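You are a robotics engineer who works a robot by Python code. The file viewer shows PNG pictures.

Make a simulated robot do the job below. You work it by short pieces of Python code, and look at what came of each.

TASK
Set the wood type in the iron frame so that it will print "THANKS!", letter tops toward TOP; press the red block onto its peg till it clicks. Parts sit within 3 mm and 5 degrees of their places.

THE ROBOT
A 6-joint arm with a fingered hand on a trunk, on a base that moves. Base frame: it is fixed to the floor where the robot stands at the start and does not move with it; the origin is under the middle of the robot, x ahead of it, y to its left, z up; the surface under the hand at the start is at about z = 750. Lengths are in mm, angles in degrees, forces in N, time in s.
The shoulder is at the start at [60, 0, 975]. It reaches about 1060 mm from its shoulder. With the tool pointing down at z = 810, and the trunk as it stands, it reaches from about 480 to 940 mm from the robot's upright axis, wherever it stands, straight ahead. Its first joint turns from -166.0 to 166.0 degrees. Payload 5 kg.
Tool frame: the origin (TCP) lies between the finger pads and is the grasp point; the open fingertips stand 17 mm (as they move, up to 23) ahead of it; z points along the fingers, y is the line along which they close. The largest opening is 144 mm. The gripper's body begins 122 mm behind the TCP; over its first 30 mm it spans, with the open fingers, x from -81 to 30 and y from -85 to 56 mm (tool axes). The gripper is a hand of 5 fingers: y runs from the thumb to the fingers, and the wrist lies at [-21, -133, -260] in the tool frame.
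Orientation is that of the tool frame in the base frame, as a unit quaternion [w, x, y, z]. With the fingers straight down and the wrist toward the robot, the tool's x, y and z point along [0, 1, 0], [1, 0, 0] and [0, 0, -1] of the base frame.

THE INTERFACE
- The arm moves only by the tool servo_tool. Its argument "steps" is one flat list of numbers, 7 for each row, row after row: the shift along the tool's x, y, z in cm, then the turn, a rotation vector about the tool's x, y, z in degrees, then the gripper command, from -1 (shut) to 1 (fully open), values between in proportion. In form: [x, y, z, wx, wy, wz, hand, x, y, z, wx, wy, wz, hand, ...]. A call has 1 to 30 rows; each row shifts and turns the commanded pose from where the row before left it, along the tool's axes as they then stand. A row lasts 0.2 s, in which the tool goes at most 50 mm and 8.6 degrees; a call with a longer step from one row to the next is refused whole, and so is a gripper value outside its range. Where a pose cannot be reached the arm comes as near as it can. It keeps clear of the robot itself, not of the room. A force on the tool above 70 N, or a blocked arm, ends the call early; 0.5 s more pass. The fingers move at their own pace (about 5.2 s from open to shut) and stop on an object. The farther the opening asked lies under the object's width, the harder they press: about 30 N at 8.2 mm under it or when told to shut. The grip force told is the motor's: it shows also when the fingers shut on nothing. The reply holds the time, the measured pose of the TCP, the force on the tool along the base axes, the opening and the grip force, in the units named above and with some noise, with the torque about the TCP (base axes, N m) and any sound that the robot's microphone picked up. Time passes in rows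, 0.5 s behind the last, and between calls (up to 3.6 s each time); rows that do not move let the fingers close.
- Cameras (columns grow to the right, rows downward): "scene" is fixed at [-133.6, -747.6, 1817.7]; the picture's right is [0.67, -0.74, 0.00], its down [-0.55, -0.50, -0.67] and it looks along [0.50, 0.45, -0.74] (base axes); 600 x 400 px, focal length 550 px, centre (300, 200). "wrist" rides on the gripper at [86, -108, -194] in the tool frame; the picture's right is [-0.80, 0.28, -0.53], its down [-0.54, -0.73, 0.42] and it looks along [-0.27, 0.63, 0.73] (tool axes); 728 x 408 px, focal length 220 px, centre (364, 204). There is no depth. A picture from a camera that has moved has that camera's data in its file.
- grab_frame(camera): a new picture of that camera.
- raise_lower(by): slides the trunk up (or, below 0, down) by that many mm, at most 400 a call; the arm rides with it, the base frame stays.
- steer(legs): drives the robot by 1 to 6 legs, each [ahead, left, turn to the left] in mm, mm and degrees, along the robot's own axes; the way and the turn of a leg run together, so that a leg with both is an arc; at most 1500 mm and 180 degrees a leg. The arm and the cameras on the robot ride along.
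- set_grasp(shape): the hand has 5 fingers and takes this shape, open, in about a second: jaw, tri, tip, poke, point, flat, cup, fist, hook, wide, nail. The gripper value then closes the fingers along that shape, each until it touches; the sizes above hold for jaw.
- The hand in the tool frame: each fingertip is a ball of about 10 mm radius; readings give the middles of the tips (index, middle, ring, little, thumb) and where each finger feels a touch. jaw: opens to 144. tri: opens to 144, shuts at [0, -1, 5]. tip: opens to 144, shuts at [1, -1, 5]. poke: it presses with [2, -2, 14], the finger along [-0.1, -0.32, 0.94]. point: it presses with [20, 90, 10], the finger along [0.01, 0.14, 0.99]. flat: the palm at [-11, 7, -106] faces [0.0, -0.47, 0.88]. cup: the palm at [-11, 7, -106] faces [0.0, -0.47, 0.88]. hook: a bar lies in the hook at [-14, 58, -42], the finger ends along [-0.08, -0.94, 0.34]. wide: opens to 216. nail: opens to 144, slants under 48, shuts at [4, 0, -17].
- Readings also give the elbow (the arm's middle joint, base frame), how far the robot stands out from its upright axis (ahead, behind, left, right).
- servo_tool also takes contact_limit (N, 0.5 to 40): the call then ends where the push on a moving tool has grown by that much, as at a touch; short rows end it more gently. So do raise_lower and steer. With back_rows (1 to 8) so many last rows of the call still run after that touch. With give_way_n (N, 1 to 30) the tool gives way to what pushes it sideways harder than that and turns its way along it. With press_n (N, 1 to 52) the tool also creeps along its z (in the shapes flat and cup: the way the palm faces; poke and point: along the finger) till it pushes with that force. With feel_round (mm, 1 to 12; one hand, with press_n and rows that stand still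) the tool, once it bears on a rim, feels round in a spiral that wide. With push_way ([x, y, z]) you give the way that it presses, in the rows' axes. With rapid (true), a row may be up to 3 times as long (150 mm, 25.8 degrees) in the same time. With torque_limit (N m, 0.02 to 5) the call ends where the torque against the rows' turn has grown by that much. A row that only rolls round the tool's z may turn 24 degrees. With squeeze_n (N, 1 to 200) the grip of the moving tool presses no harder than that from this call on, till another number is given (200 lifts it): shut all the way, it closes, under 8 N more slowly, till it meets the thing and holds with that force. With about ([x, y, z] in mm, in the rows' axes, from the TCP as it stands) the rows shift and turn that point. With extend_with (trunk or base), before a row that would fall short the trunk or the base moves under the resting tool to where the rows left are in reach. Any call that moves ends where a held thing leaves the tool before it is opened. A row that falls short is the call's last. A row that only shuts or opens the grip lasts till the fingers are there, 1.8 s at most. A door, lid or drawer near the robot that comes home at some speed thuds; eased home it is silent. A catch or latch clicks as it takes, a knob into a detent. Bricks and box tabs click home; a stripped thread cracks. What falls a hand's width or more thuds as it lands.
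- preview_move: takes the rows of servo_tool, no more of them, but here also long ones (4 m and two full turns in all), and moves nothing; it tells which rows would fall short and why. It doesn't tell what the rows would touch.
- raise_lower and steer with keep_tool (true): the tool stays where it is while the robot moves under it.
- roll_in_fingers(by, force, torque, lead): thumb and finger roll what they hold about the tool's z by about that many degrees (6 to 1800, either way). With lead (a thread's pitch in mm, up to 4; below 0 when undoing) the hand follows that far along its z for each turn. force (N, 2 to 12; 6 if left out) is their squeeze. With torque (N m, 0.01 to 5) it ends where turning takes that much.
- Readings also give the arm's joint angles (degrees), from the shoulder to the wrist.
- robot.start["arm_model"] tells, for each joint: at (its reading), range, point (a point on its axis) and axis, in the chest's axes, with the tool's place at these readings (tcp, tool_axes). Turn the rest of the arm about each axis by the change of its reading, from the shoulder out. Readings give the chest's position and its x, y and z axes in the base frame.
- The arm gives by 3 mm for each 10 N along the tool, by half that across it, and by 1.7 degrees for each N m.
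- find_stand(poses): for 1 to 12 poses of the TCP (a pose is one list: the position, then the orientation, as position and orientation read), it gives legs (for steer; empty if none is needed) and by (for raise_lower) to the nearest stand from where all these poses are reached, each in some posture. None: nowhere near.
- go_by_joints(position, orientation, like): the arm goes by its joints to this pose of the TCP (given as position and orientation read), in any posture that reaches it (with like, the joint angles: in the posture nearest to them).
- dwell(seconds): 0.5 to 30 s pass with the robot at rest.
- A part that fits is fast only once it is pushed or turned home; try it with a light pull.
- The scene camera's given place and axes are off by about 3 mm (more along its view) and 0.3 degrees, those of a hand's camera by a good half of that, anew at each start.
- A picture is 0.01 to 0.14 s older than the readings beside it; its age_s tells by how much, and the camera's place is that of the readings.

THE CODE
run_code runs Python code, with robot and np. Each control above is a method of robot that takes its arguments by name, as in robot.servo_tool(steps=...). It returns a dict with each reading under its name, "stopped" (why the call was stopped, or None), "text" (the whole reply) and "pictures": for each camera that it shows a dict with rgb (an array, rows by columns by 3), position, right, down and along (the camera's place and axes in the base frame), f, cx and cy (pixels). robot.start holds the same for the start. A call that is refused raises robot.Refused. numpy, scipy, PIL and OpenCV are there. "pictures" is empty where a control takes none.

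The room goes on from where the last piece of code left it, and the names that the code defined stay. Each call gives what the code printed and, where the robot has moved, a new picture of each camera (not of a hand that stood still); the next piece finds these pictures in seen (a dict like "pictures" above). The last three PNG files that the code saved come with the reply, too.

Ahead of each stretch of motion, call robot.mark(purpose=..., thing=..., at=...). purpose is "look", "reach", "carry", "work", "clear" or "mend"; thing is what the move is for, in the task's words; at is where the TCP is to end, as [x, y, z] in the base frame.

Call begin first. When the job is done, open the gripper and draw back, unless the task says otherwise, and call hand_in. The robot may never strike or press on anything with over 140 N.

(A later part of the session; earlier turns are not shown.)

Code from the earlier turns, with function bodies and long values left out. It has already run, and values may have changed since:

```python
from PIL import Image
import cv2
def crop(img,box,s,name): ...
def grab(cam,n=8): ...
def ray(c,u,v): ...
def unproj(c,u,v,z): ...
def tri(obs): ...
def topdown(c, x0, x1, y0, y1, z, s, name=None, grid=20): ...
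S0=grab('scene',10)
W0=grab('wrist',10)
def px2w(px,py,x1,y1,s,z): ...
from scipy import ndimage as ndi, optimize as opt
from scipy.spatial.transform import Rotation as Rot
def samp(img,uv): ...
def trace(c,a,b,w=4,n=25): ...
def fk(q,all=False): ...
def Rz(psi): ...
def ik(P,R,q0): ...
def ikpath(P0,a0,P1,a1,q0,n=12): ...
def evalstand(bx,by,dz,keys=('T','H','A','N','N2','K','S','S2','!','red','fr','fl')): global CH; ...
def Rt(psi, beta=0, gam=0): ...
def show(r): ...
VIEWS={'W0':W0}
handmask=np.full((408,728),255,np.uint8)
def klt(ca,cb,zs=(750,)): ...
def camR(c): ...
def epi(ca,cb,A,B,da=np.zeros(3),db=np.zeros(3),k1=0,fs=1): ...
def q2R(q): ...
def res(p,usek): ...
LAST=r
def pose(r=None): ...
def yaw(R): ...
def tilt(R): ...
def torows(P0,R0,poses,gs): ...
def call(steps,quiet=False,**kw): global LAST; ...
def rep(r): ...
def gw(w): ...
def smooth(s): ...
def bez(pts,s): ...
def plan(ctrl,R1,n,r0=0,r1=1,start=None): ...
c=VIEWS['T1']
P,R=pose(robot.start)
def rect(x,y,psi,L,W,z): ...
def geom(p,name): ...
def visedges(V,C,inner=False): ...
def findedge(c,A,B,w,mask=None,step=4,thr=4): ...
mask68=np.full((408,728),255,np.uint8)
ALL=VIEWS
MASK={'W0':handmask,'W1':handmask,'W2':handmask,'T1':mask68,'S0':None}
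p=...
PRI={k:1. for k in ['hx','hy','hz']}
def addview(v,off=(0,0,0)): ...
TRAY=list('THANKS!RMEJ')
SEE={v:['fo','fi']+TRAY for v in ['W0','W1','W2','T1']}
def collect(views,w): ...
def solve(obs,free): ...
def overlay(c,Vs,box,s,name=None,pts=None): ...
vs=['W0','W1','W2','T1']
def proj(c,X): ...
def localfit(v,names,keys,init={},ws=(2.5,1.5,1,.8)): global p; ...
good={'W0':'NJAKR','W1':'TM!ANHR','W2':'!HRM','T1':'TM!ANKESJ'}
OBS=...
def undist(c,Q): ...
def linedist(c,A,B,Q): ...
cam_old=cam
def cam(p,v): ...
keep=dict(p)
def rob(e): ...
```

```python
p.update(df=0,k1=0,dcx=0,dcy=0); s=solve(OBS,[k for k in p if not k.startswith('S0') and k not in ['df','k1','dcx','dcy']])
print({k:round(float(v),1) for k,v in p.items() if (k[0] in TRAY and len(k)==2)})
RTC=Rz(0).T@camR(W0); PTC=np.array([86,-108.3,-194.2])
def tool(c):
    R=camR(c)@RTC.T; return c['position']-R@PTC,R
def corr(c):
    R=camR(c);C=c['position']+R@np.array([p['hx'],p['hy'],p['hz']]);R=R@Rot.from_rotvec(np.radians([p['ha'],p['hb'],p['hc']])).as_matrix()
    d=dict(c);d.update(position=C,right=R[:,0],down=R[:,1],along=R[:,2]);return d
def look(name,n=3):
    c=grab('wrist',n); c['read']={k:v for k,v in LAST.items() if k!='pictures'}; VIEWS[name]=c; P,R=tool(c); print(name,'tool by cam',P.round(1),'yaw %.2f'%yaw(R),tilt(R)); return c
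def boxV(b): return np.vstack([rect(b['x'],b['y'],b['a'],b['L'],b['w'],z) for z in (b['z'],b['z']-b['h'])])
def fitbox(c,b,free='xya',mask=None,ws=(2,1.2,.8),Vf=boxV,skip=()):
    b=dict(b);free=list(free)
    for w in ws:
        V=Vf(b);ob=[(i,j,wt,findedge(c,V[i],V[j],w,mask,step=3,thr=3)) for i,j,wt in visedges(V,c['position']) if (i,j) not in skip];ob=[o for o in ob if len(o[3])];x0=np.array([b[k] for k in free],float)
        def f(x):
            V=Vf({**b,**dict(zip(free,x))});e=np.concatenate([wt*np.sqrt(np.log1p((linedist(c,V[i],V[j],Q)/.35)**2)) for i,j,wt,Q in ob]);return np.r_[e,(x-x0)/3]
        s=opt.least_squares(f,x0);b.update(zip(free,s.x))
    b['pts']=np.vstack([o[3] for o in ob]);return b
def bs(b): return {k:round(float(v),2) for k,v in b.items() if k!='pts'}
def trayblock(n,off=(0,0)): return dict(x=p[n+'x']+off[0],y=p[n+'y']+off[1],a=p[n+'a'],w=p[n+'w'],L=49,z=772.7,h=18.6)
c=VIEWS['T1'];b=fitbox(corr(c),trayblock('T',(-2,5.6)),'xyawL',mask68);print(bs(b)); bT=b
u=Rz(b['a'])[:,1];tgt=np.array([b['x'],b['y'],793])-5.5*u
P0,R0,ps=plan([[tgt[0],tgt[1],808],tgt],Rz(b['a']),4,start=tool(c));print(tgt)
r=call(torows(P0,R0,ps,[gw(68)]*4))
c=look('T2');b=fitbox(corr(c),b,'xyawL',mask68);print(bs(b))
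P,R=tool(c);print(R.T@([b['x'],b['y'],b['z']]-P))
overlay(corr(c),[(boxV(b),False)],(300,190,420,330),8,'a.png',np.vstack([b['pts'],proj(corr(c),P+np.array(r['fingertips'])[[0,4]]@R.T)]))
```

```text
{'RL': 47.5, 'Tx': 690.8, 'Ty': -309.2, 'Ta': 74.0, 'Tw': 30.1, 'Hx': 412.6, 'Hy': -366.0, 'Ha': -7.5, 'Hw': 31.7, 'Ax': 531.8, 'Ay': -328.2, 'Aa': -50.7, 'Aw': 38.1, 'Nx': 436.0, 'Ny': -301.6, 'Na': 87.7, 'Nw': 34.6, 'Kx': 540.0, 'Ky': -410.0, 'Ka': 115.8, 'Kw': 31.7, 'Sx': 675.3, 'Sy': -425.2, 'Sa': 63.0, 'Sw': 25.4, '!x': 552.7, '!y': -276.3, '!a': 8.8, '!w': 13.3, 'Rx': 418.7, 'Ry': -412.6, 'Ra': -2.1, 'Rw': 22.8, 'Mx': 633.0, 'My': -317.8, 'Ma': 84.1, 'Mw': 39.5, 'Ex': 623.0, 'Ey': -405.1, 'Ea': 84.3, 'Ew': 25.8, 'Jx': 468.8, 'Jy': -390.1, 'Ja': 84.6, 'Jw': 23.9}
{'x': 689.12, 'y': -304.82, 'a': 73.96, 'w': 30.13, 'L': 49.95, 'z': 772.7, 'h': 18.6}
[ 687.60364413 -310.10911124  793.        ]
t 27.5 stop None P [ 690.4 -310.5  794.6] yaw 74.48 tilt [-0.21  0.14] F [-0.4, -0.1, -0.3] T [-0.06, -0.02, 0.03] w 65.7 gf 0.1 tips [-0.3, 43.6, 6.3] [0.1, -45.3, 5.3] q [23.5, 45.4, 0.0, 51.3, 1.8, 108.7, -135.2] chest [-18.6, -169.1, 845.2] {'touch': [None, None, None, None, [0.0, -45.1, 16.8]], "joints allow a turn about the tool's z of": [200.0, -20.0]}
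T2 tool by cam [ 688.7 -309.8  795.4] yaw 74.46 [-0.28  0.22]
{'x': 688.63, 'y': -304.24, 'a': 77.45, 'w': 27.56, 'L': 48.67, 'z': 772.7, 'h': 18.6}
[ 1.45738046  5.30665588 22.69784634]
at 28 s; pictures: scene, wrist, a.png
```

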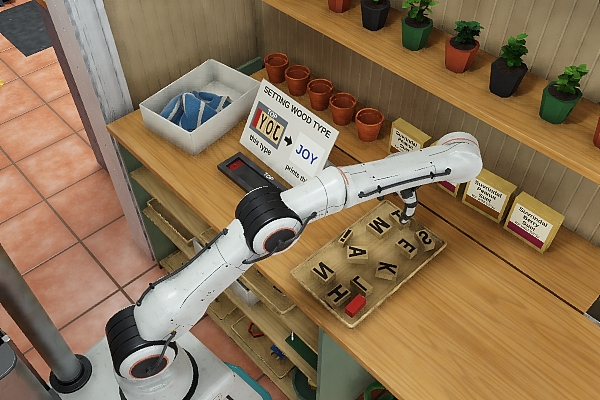

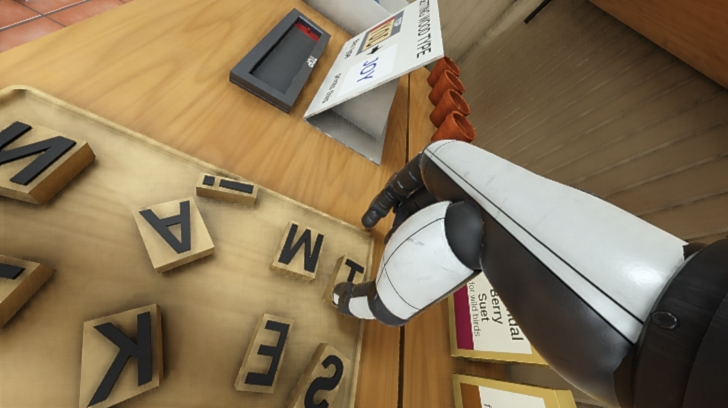

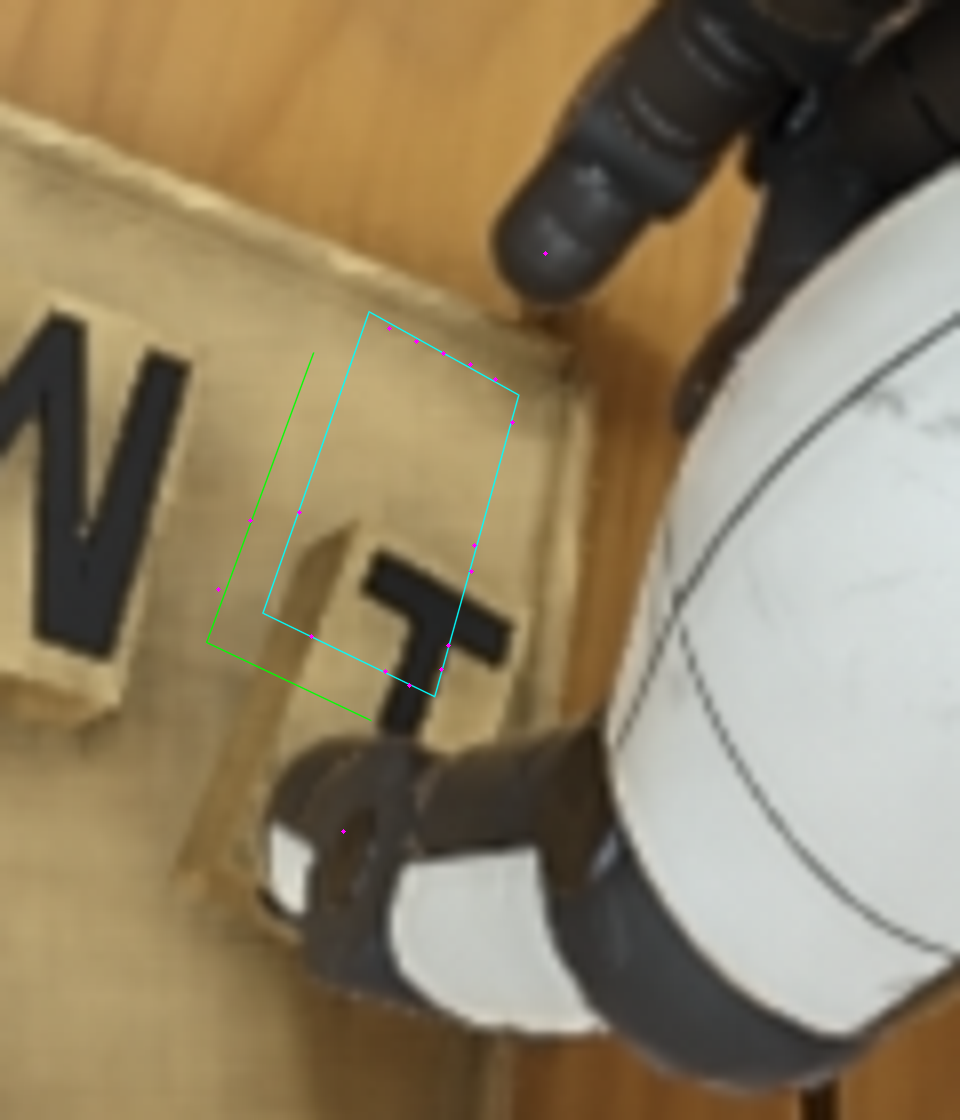

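```python
print(LAST['text'])
c=look('T3',4); S1=grab('scene',4)
a=topdown(corr(VIEWS['T1']),600,740,-450,-250,772.7,5);b_=topdown(corr(c),600,740,-450,-250,772.7,5)
Image.fromarray(np.vstack([a,b_])).save('a.png')
crop(S1['rgb'],(340,180,452,280),10,'b.png')
crop(c['rgb'],(300,230,400,335),10,'c.png')
print(np.abs(c['fl']-VIEWS['T2']['fl'])[240:330,310:380].mean())
for n in 'MAK!E': print(n,bs(fitbox(corr(c),trayblock(n,(-2,5.6)),'xya',mask68)),bs(fitbox(corr(VIEWS['T1']),trayblock(n,(-2,5.6)),'xya',mask68)))
```

```text
time: 27.5
position: [690.4, -310.5, 794.6]
orientation: [-0.002, 0.135, 0.991, 0.001]
force: [-0.4, -0.1, -0.3]
torque: [-0.06, -0.02, 0.03]
width: 65.7
grasp_force: 0.1
shape: tip
fingertips: [[-0.3, 43.6, 6.3], [-13.4, -4.3, -67.4], [-35.5, -9.9, -77.8], [-51.4, -11.9, -87.0], [0.1, -45.3, 5.3]]
touch: [-, -, -, -, [0.0, -45.1, 16.8]]
joint angles: [23.5, 45.4, 0.0, 51.3, 1.8, 108.7, -135.2]
elbow: [296.3, -282.8, 1066.1]
joints allow a turn about the tool's z of: [200.0, -20.0]
trunk travel left (down, up): [-254.0, 336.0]
robot x, y, heading: [-18.3, -169.2, -0.0]
stands out: [805.0, 319.0, 319.0, 341.0]
chest position: [-18.6, -169.1, 845.2]
chest axes: [[1.0, -0.0001, -0.0016], [0.0001, 1.0, 0.0003], [0.0016, -0.0003, 1.0]]
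T3 tool by cam [ 688.7 -309.8  795.4] yaw 74.46 [-0.28  0.22]
4.3421781305114635
M {'x': 632.59, 'y': -313.54, 'a': 84.36, 'w': 39.46, 'L': 49.0, 'z': 772.7, 'h': 18.6} {'x': 631.1, 'y': -313.47, 'a': 84.11, 'w': 39.46, 'L': 49.0, 'z': 772.7, 'h': 18.6}
A {'x': 530.89, 'y': -323.83, 'a': -50.67, 'w': 38.06, 'L': 49.0, 'z': 772.7, 'h': 18.6} {'x': 529.93, 'y': -323.57, 'a': -50.82, 'w': 38.06, 'L': 49.0, 'z': 772.7, 'h': 18.6}
K {'x': 537.75, 'y': -403.48, 'a': 115.79, 'w': 31.68, 'L': 49.0, 'z': 772.7, 'h': 18.6} {'x': 537.92, 'y': -405.55, 'a': 115.64, 'w': 31.68, 'L': 49.0, 'z': 772.7, 'h': 18.6}
! {'x': 551.73, 'y': -271.69, 'a': 8.82, 'w': 13.29, 'L': 49.0, 'z': 772.7, 'h': 18.6} {'x': 551.03, 'y': -271.89, 'a': 8.58, 'w': 13.29, 'L': 49.0, 'z': 772.7, 'h': 18.6}
E {'x': 622.42, 'y': -401.25, 'a': 84.21, 'w': 25.82, 'L': 49.0, 'z': 772.7, 'h': 18.6} {'x': 621.03, 'y': -400.83, 'a': 84.16, 'w': 25.82, 'L': 49.0, 'z': 772.7, 'h': 18.6}
at 28 s; pictures: a.png, b.png, c.png
```

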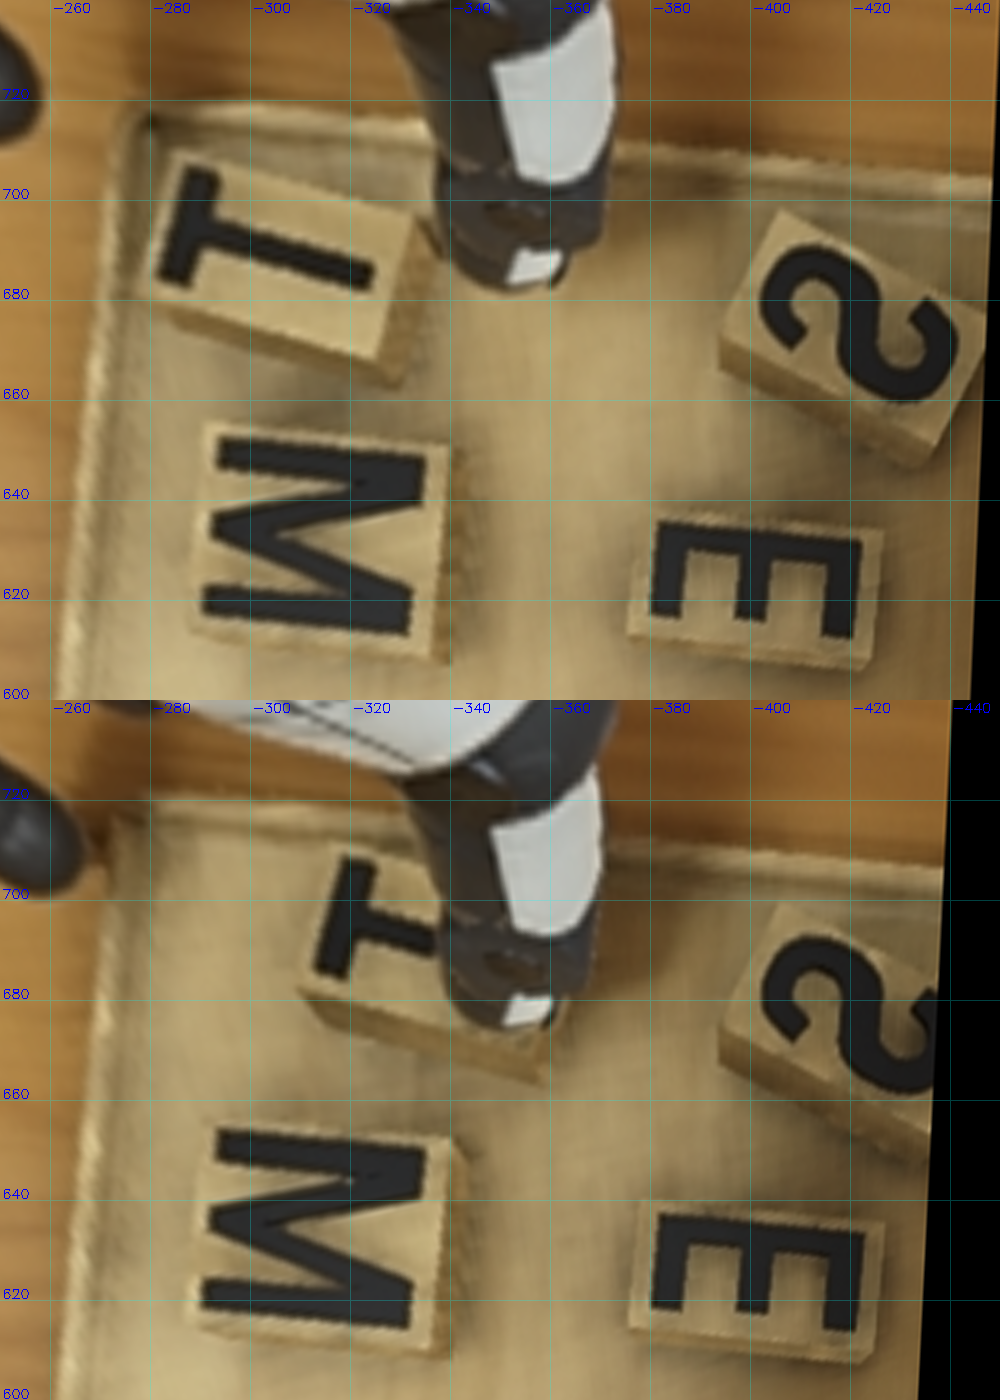

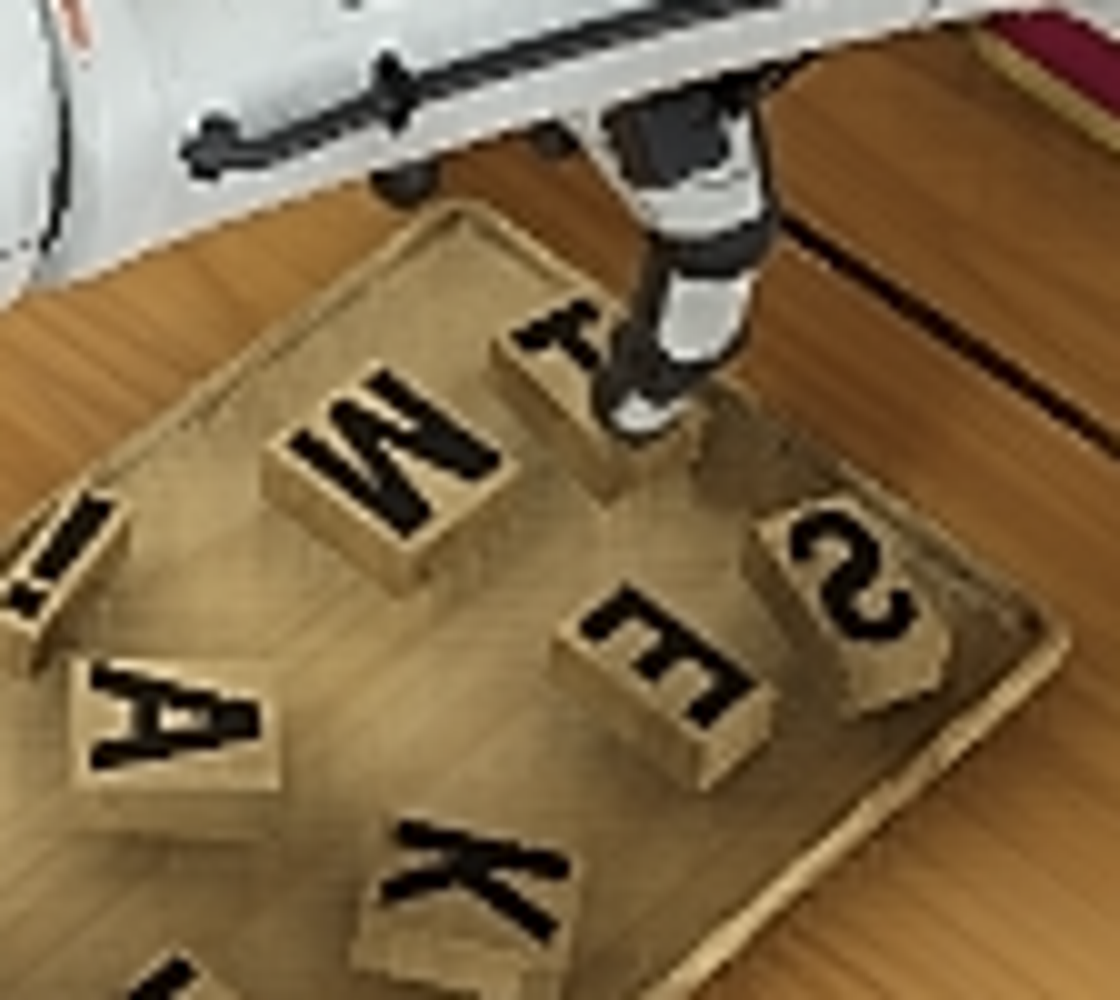

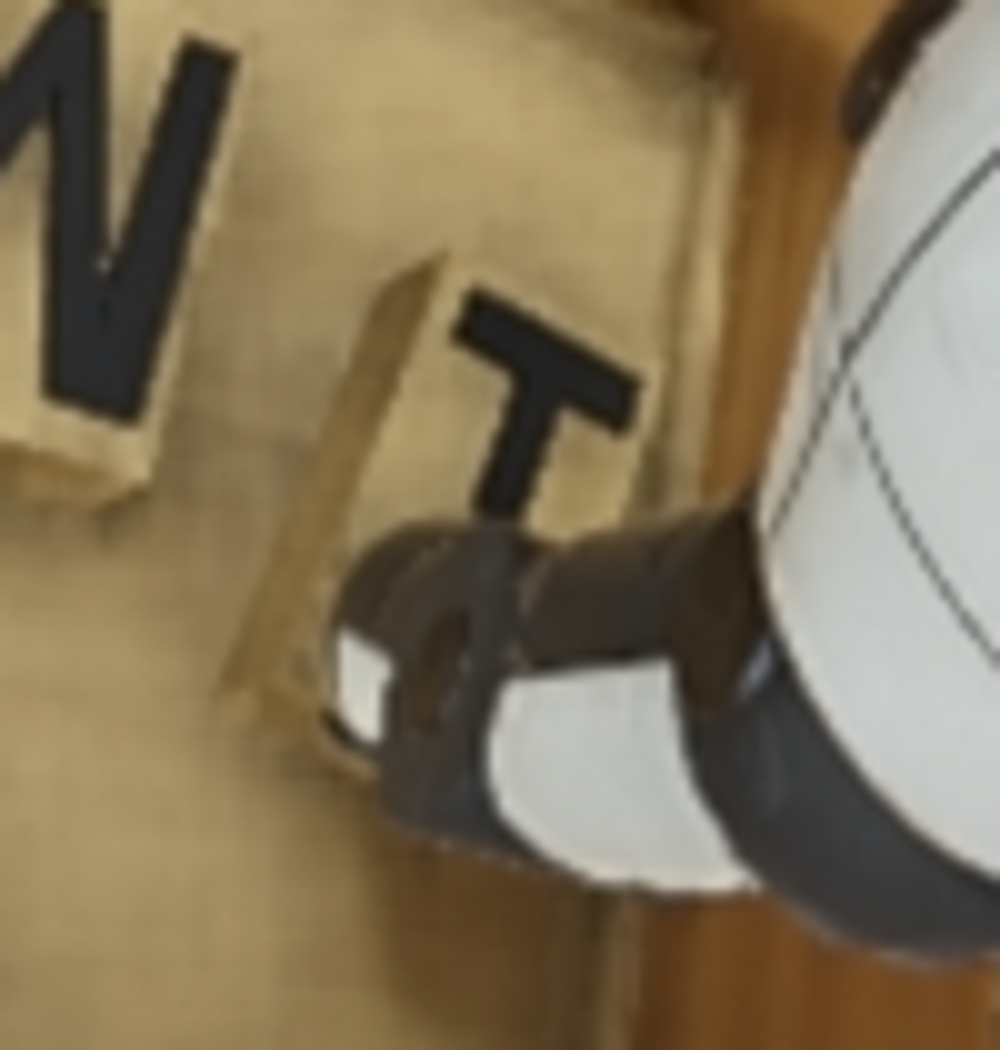

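```python
MASK['T3']=mask68; SEE['T3']=SEE['T1']; addview('T3',(1,-5.6,0)); SEE['S0']=SEE['T1']
good['T3']='M!ANKE'
for v in ['W1','W2','T1','T3']:
    PRI.update({v+'_z':5,v+'_a':.25,v+'_b':.25})
SEE['T3']=['fo','fi']+list(good['T3'])
for w in [2,1.2,.8]: solve(collect(['T3'],w),['T3_'+a for a in 'xyzabc'])
OBS+=collect(['T3'],.8)
p.update(S0_x=2,S0_y=5)
SEE['S0']=['fo','R','A','N','M','H','E','J']
for w in [1.5,1,.8,.6]: solve(collect(['S0'],w),['S0_'+a for a in 'xyzabc'])
overlay(cam(p,'S0'),[(geom(p,n),n=='fi') for n in SEE['T1']],(205,140,455,335),5,'b.png')
OS=collect(['S0'],.6)
def rp(): print({k:round(float(v),2) for k,v in p.items()})
p['L']=48
fixed=['df','k1','dcx','dcy','L']
s=solve(OBS,[k for k in p if not k.startswith('S0') and k not in fixed]);print(s.cost);rp()
c=VIEWS['T3']
b=dict(x=686.5,y=-337.5,a=75,w=29.3,L=48,z=778.4,h=18)
b=fitbox(corr(c),b,'xya',mask68);print(bs(b))
overlay(corr(c),[(boxV(b),False)],(300,230,400,335),10,'a.png',b['pts']);
```

```text
332.4196432368032
{'fx': 547.33, 'fy': 13.95, 'fa': -4.88, 'foL': 80.01, 'foW': 261.68, 'fiL': 49.2, 'fiW': 229.41, 'fz': 771.21, 'bz': 761.44, 'tz': 758.25, 'L': 48.0, 'RL': 46.75, 'z1': 779.36, 'z0': 761.02, 'rz': 779.48, 'hx': 0.6, 'hy': 0.79, 'hz': 1.95, 'ha': 0.06, 'hb': -0.1, 'hc': 0.07, 'Tx': 685.96, 'Ty': -306.49, 'Ta': 73.83, 'Tw': 29.33, 'Hx': 413.53, 'Hy': -362.42, 'Ha': -7.27, 'Hw': 31.24, 'Ax': 530.73, 'Ay': -324.77, 'Aa': -50.75, 'Aw': 37.12, 'Nx': 437.27, 'Ny': -298.68, 'Na': 87.65, 'Nw': 33.86, 'Kx': 538.68, 'Ky': -404.68, 'Ka': 115.75, 'Kw': 30.88, 'Sx': 670.53, 'Sy': -419.61, 'Sa': 62.85, 'Sw': 24.73, '!x': 551.16, '!y': -274.23, '!a': 8.73, '!w': 13.05, 'Rx': 419.86, 'Ry': -408.56, 'Ra': -1.85, 'Rw': 22.5, 'Mx': 629.5, 'My': -314.77, 'Ma': 84.07, 'Mw': 38.61, 'Ex': 619.63, 'Ey': -399.98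, 'Ea': 84.2, 'Ew': 25.34, 'Jx': 469.22, 'Jy': -385.07, 'Ja': 84.49, 'Jw': 23.36, 'W0_x': 0.43, 'W0_y': -0.84, 'W0_z': -0.82, 'W0_a': 0.06, 'W0_b': -0.02, 'W0_c': 0.03, 'W1_x': 2.97, 'W1_y': 1.59, 'W1_z': 1.46, 'W1_a': 0.22, 'W1_b': 0.46, 'W1_c': 0.05, 'W2_x': -2.64, 'W2_y': 1.64, 'W2_z': 1.08, 'W2_a': -0.14, 'W2_b': -0.06, 'W2_c': -0.1, 'T1_x': -1.33, 'T1_y': -0.74, 'T1_z': 1.67, 'T1_a': 0.23, 'T1_b': 0.06, 'T1_c': 0.06, 'S0_x': -4.97, 'S0_y': -8.46, 'S0_z': 6.88, 'S0_a': 0.68, 'S0_b': 0.18, 'S0_c': -0.3, 'df': 0.0, 'k1': 0.0, 'dcx': 0.0, 'dcy': 0.0, 'T3_x': -3.09, 'T3_y': 0.05, 'T3_z': 1.47, 'T3_a': 0.1, 'T3_b': -0.04, 'T3_c': -0.06}
{'x': 687.69, 'y': -340.28, 'a': 73.63, 'w': 29.3, 'L': 48.0, 'z': 778.4, 'h': 18.0}
at 28 s; pictures: b.png, a.png
```

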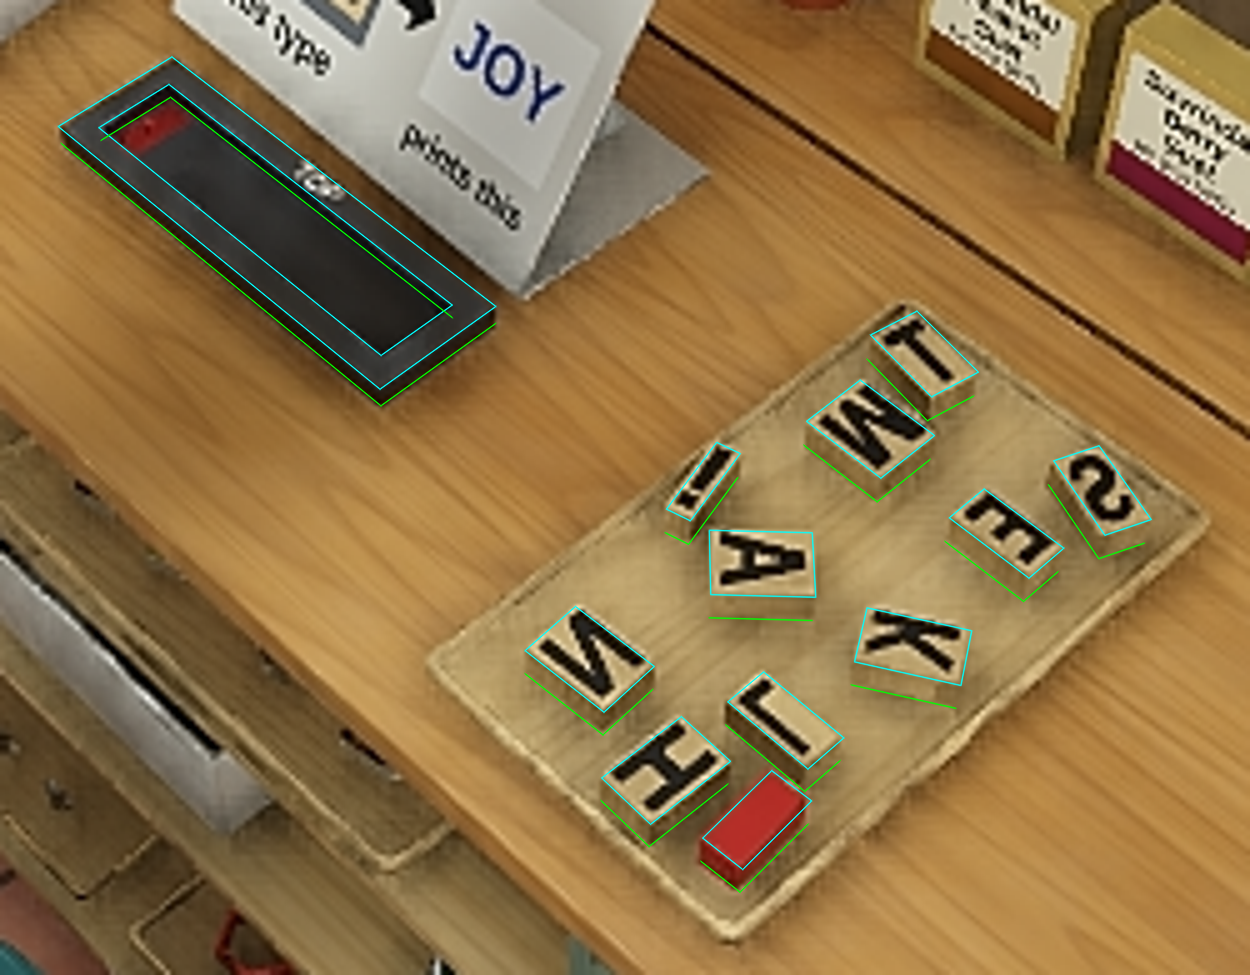

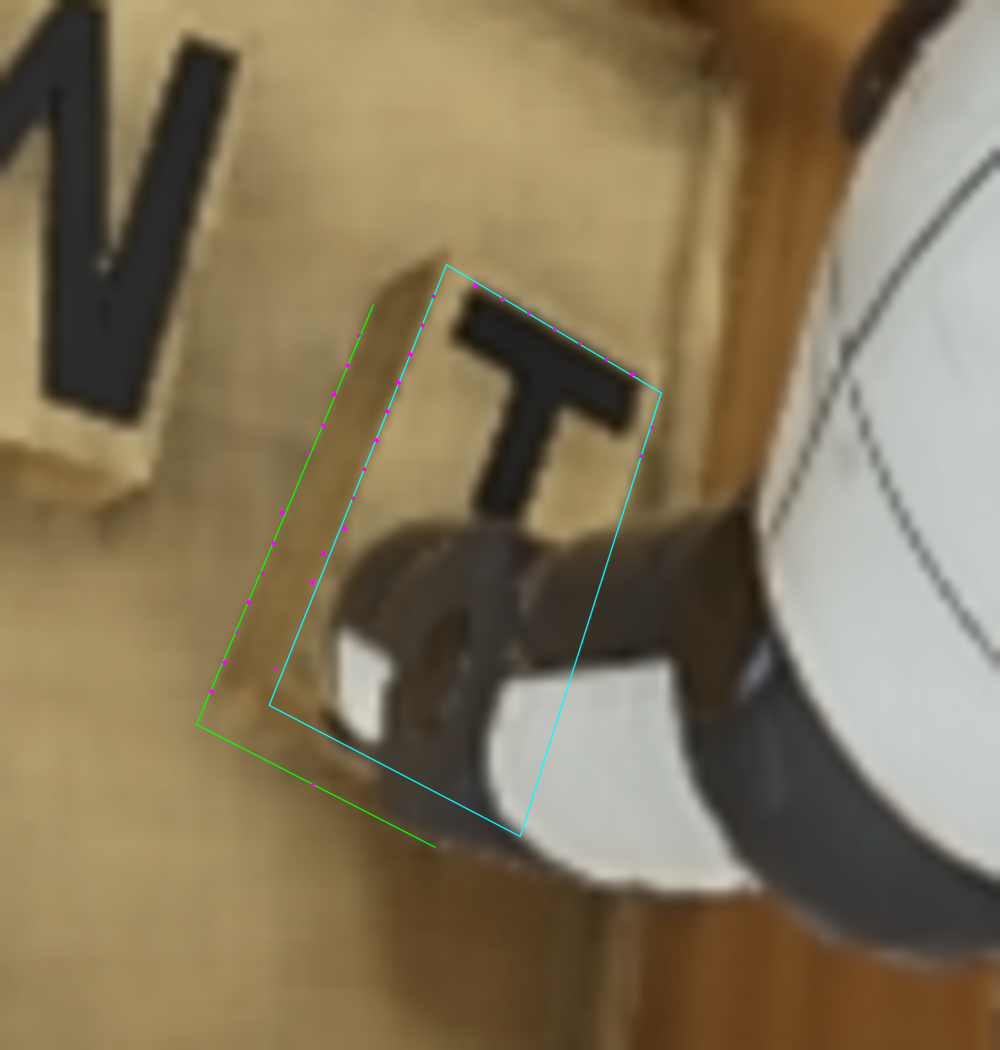

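```python
def solve(obs,free,extra=None,nf=30):
    p0=dict(p);vs=set(o[0] for o in obs);ns=set(o[1] for o in obs);x0=np.array([p0[k] for k in free],float)
    def f(x):
        q=dict(p0);q.update(zip(free,x0+x));cs={v:cam(q,v) for v in vs};gs={n:geom(q,n) for n in ns}
        out=[wt*min(1,np.sqrt(8/len(Q)))*rob(linedist(cs[v],gs[n][i],gs[n][j],Q)/.35) for v,n,i,j,wt,Q in obs]
        out.append(np.array([q[k]/PRI[k] if k in PRI else (q[k]-p0[k])/100 for k in free]))
        if extra: out.append(np.atleast_1d(extra(q)))
        return np.concatenate(out)
    s=opt.least_squares(f,np.zeros(len(free)),max_nfev=nf);p.update(zip(free,x0+s.x));return s
for v in ['W0','W1','W2','T1','T3']:
    PRI.update({v+'_x':1.5,v+'_y':1.5,v+'_z':1.2,v+'_a':.15,v+'_b':.15,v+'_c':.15})
free=[k for k in p if k not in ['df','k1','dcx','dcy']]
s=solve(OBS+[(v,n,i,j,wt*.6,Q) for v,n,i,j,wt,Q in OS],free);print(s.cost);rp()
cov=np.linalg.inv(s.jac.T@s.jac);print({k:round(np.sqrt(cov[i,i]),2) for i,k in enumerate(free) if k in['z1','L','hx','hy','hz','ha','hb','hc']})
s=solve(OBS+[(v,n,i,j,wt*.6,Q) for v,n,i,j,wt,Q in OS],free,lambda q:(q['z1']+.7-(795.4+q['T3_z']-16.8))/.7);print(s.cost);rp()
```

```text
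208.2440060232412
{'fx': 547.03, 'fy': 15.66, 'fa': -4.81, 'foL': 80.64, 'foW': 263.08, 'fiL': 49.47, 'fiW': 230.57, 'fz': 769.13, 'bz': 759.65, 'tz': 756.08, 'L': 48.7, 'RL': 46.99, 'z1': 776.7, 'z0': 758.21, 'rz': 777.5, 'hx': -0.21, 'hy': 0.45, 'hz': -0.16, 'ha': 0.08, 'hb': -0.14, 'hc': 0.05, 'Tx': 688.13, 'Ty': -306.28, 'Ta': 74.03, 'Tw': 29.74, 'Hx': 412.8, 'Hy': -362.9, 'Ha': -7.39, 'Hw': 31.37, 'Ax': 530.89, 'Ay': -325.16, 'Aa': -50.63, 'Aw': 37.62, 'Nx': 436.14, 'Ny': -298.96, 'Na': 87.82, 'Nw': 34.28, 'Kx': 539.11, 'Ky': -406.13, 'Ka': 115.86, 'Kw': 31.31, 'Sx': 672.86, 'Sy': -420.96, 'Sa': 63.05, 'Sw': 25.09, '!x': 551.48, '!y': -273.91, '!a': 8.86, '!w': 13.21, 'Rx': 418.91, 'Ry': -408.73, 'Ra': -1.85, 'Rw': 22.59, 'Mx': 630.96, 'My': -314.79, 'Ma': 84.23, 'Mw': 39.12, 'Ex': 621.19, 'Ey': -401.17, 'Ea': 84.36, 'Ew': 25.69, 'Jx': 468.62, 'Jy': -386.42, 'Ja': 84.49, 'Jw': 23.68, 'W0_x': 0.6, 'W0_y': -1.58, 'W0_z': -1.29, 'W0_a': 0.15, 'W0_b': -0.02, 'W0_c': 0.03, 'W1_x': 0.42, 'W1_y': 1.83, 'W1_z': -0.11, 'W1_a': 0.13, 'W1_b': 0.13, 'W1_c': 0.03, 'W2_x': -1.64, 'W2_y': 0.63, 'W2_z': -0.34, 'W2_a': -0.07, 'W2_b': 0.06, 'W2_c': -0.13, 'T1_x': 1.25, 'T1_y': -0.76, 'T1_z': 1.03, 'T1_a': 0.15, 'T1_b': 0.04, 'T1_c': 0.15, 'S0_x': -0.73, 'S0_y': -0.67, 'S0_z': 1.58, 'S0_a': 0.58, 'S0_b': 0.12, 'S0_c': -0.25, 'df': 0.0, 'k1': 0.0, 'dcx': 0.0, 'dcy': 0.0, 'T3_x': -0.45, 'T3_y': 0.05, 'T3_z': 0.46, 'T3_a': 0.03, 'T3_b': -0.06, 'T3_c': 0.03}
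{'L': np.float64(0.14), 'z1': np.float64(1.48), 'hx': np.float64(0.87), 'hy': np.float64(0.86), 'hz': np.float64(0.89), 'ha': np.float64(0.08), 'hb': np.float64(0.08), 'hc': np.float64(0.09)}
208.9393285199492
{'fx': 547.0, 'fy': 15.42, 'fa': -4.81, 'foL': 80.55, 'foW': 262.79, 'fiL': 49.41, 'fiW': 230.31, 'fz': 770.45, 'bz': 760.99, 'tz': 757.42, 'L': 48.61, 'RL': 46.93, 'z1': 778.04, 'z0': 759.59, 'rz': 778.84, 'hx': 0.31, 'hy': -0.0, 'hz': -0.7, 'ha': 0.08, 'hb': -0.14, 'hc': 0.05, 'Tx': 687.84, 'Ty': -306.16, 'Ta': 74.02, 'Tw': 29.68, 'Hx': 412.91, 'Hy': -362.69, 'Ha': -7.39, 'Hw': 31.33, 'Ax': 530.87, 'Ay': -324.99, 'Aa': -50.64, 'Aw': 37.56, 'Nx': 436.26, 'Ny': -298.81, 'Na': 87.81, 'Nw': 34.23, 'Kx': 539.07, 'Ky': -405.82, 'Ka': 115.86, 'Kw': 31.25, 'Sx': 672.57, 'Sy': -420.63, 'Sa': 63.04, 'Sw': 25.04, '!x': 551.42, '!y': -273.82, '!a': 8.85, '!w': 13.19, 'Rx': 419.03, 'Ry': -408.47, 'Ra': -1.85, 'Rw': 22.56, 'Mx': 630.76, 'My': -314.65, 'Ma': 84.22, 'Mw': 39.05, 'Ex': 620.99, 'Ey': -400.87, 'Ea': 84.35, 'Ew': 25.64, 'Jx': 468.69, 'Jy': -386.13, 'Ja': 84.48, 'Jw': 23.65, 'W0_x': 0.62, 'W0_y': -1.8, 'W0_z': -1.39, 'W0_a': 0.14, 'W0_b': -0.02, 'W0_c': 0.03, 'W1_x': 0.51, 'W1_y': 1.73, 'W1_z': -0.2, 'W1_a': 0.13, 'W1_b': 0.13, 'W1_c': 0.03, 'W2_x': -1.63, 'W2_y': 0.57, 'W2_z': -0.29, 'W2_a': -0.07, 'W2_b': 0.06, 'W2_c': -0.13, 'T1_x': 1.12, 'T1_y': -0.62, 'T1_z': 1.09, 'T1_a': 0.15, 'T1_b': 0.04, 'T1_c': 0.15, 'S0_x': -0.18, 'S0_y': -0.21, 'S0_z': 1.38, 'S0_a': 0.59, 'S0_b': 0.11, 'S0_c': -0.24, 'df': 0.0, 'k1': 0.0, 'dcx': 0.0, 'dcy': 0.0, 'T3_x': -0.58, 'T3_y': 0.17, 'T3_z': 0.55, 'T3_a': 0.04, 'T3_b': -0.05, 'T3_c': 0.02}
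at 28 s; pictures: none, as the robot has not moved
```

```python
def facepts(b,du,dv,dz=0):
    a=np.radians(b['a']);u=np.array([np.cos(a),np.sin(a),0]);v=np.array([-np.sin(a),np.cos(a),0])
    return np.array([b['x'],b['y'],b['z']+dz])+du[...,None]*u+dv[...,None]*v
def faceimg(c,b,s=10,mx=30,my=24,dz=0,box=True):
    du,dv=np.meshgrid(mx-(np.arange(2*mx*s)+.5)/s,my-(np.arange(2*my*s)+.5)/s,indexing='ij')
    uv=(proj(c,facepts(b,du,dv,dz))-.5).astype(np.float32);im=cv2.remap(c['rgb'],uv[...,0],uv[...,1],cv2.INTER_CUBIC)
    if box:
        for su in (-1,1):
            for sv in (-1,1): cv2.drawMarker(im,(int((my+sv*b['w']/2)*s),int((mx+su*b['L']/2)*s)),(0,255,255),0,24,1)
    return im
def trayblock(n,off=(0,0)): return dict(x=p[n+'x']+off[0],y=p[n+'y']+off[1],a=p[n+'a'],w=p[n+'w'],L=48.4,z=778,h=18.4)
def mktemp(c,b):
    du,dv=np.meshgrid(np.arange(-23.4,23.5,.6),np.arange(-b['w']/2+.6,b['w']/2-.5,.6),indexing='ij');uv=proj(c,facepts(b,du,dv,.6))
    ok=(uv[...,0]>1)&(uv[...,0]<727)&(uv[...,1]>1)&(uv[...,1]<407)
    return dict(du=du[ok],dv=dv[ok],I=samp(c['fl'],uv[ok])[:,0])
def match(c,b,t,mask=None,free='xya',ptsf=facepts):
    b=dict(b);free=list(free)
    for sg in (1.5,.6,0):
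        img=ndi.gaussian_filter(c['fl'][...,0],sg) if sg else c['fl'][...,0];uv=proj(c,ptsf(b,t['du'],t['dv'],.6))
        ok=(uv[...,0]>1)&(uv[...,0]<727)&(uv[...,1]>1)&(uv[...,1]<407)
        if mask is not None: ok&=mask[np.clip(uv[:,1].astype(int),0,407),np.clip(uv[:,0].astype(int),0,727)]>0
        x0=np.array([b[k] for k in free],float);I0=t['I'][ok];I0=(I0-I0.mean())/I0.std()
        def f(x):
            uv=proj(c,ptsf({**b,**dict(zip(free,x0+x))},t['du'][ok],t['dv'][ok],.6));I=ndi.map_coordinates(img,[uv[:,1]-.5,uv[:,0]-.5],order=1,mode='nearest');return (I-I.mean())/I.std()-I0
        s=opt.least_squares(f,np.zeros(len(free)),loss='soft_l1',f_scale=.3);b.update(zip(free,x0+s.x))
    b['rms']=np.sqrt(np.mean(s.fun**2));return b
cT1=cam(p,'T1');TEMP={n:mktemp(cT1,trayblock(n)) for n in 'TANKS!'}
ims=[faceimg(cT1,trayblock(n)) for n in 'TANKS!']
Image.fromarray(np.vstack([np.hstack(ims[:3]),np.hstack(ims[3:])])).save('a.png')
c=VIEWS['T3'];b=match(corr(c),dict(x=688,y=-338.5,a=74,w=29.7,L=48.4,z=777.5,h=18.4),TEMP['T'],mask68);print(bs(b));bT=b
P,R=tool(c);print(R.T@([b['x'],b['y'],b['z']]-P))
overlay(corr(c),[(boxV(b),False)],(300,230,400,335),8,'b.png');
```

```text
{'x': 688.19, 'y': -337.55, 'a': 73.92, 'w': 29.7, 'L': 48.4, 'z': 777.5, 'h': 18.4, 'rms': 0.18}
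[ -7.01662014 -26.89220762  17.76985524]
at 28 s; pictures: a.png, b.png
```

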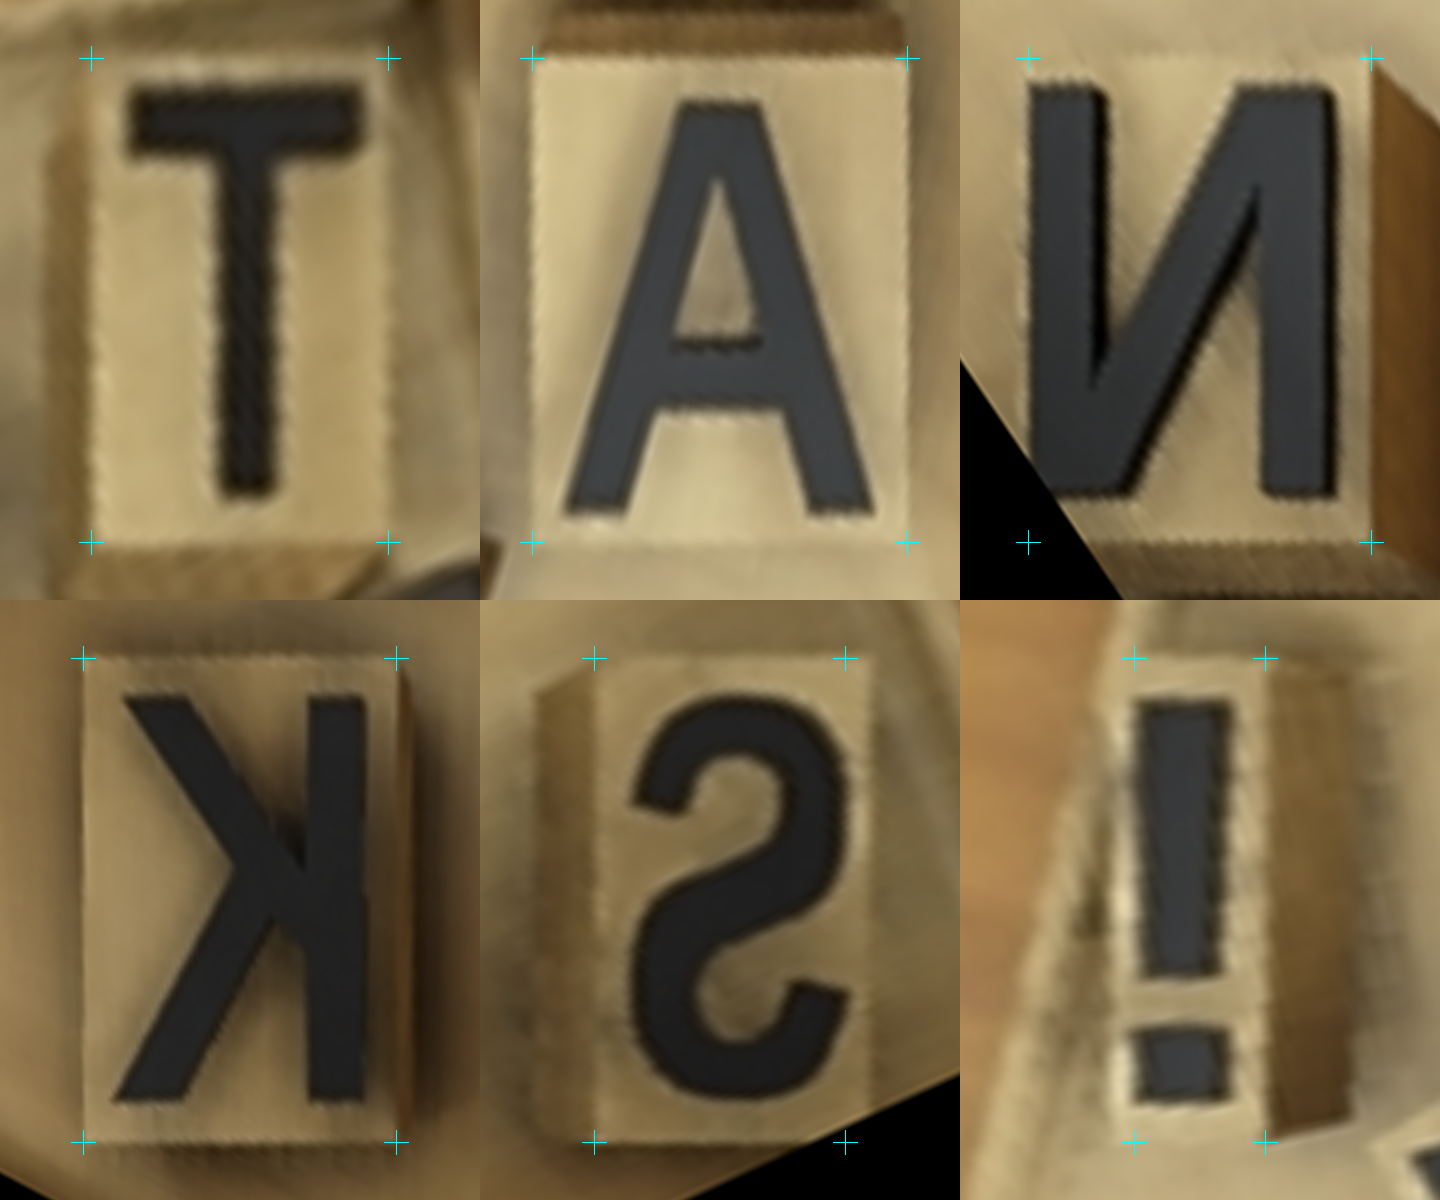

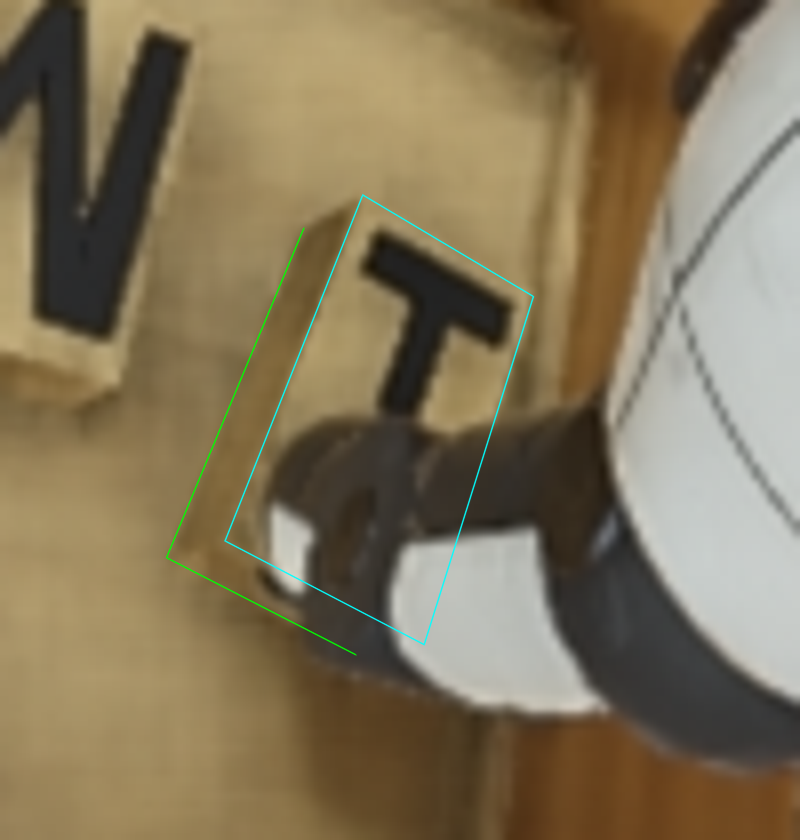

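```python
for n,dw in [('S',2.6),('!',2.3),('N',.4)]:
    sgn={'S':-1,'!':1,'N':1}[n];a=np.radians(p[n+'a']);p[n+'x']+=-np.sin(a)*sgn*dw/2;p[n+'y']+=np.cos(a)*sgn*dw/2;p[n+'w']+=dw
GZ=1.3
def mktemp(c,b):
    du,dv=np.meshgrid(np.arange(-23.4,23.5,.6),np.arange(-b['w']/2+.6,b['w']/2-.5,.6),indexing='ij');uv=proj(c,facepts(b,du,dv,GZ))
    ok=(uv[...,0]>1)&(uv[...,0]<727)&(uv[...,1]>1)&(uv[...,1]<407)&(np.abs(du)<22.2)&(np.abs(dv)<b['w']/2-1.6)
    return dict(du=du[ok],dv=dv[ok],I=samp(c['fl'],uv[ok])[:,0])
def gl(b,du,dv,dz): return facepts(b,du,dv,GZ)
match0=match
def match(c,b,t,mask=None,free='xya'): return match0(c,b,t,mask,free,gl)
TEMP={n:mktemp(cT1,trayblock(n)) for n in 'TANKS!'}
robot.mark(purpose='mend',thing='wood type T',at=[688,-337.5,780])
P0,R0=tool(VIEWS['T3']);tg=np.array([bT['x'],bT['y'],794.])
_,_,ps=plan([P0+[0,0,7],tg+[0,0,8],tg],Rz(bT['a']),6,start=(P0,R0))
r=call(torows(P0,R0,ps,[gw(68)]*2+[gw(61)]*4))
c=look('T4');b=match(corr(c),bT,TEMP['T'],mask68);print(bs(b))
P,R=tool(c);print(R.T@([b['x'],b['y'],b['z']]-P))
overlay(corr(c),[(boxV(b),False)],(300,190,420,340),7,'a.png',proj(corr(c),P+np.array(r['fingertips'])[[0,4]]@R.T));
```

```text
t 29.0 stop None P [ 689.5 -337.3  793.1] yaw 73.90 tilt [0. 0.] F [0.3, -0.5, -0.3] T [0.04, 0.0, 0.0] w 58.9 gf 0.0 tips [0.0, 40.8, 5.6] [-0.5, -41.8, 4.5] q [25.5, 47.6, 0.0, 47.8, 0.3, 111.0, -137.0] chest [-18.6, -169.1, 845.1] {"joints allow a turn about the tool's z of": [200.0, -10.0]}
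T4 tool by cam [ 689.5 -337.7  792.6] yaw 73.96 [ 0.09 -0.06]
{'x': 687.81, 'y': -337.69, 'a': 74.11, 'w': 29.7, 'L': 48.4, 'z': 777.5, 'h': 18.4, 'rms': 0.1}
[ 1.62871056 -0.44180137 15.08164348]
at 29 s; pictures: scene, wrist, a.png
```

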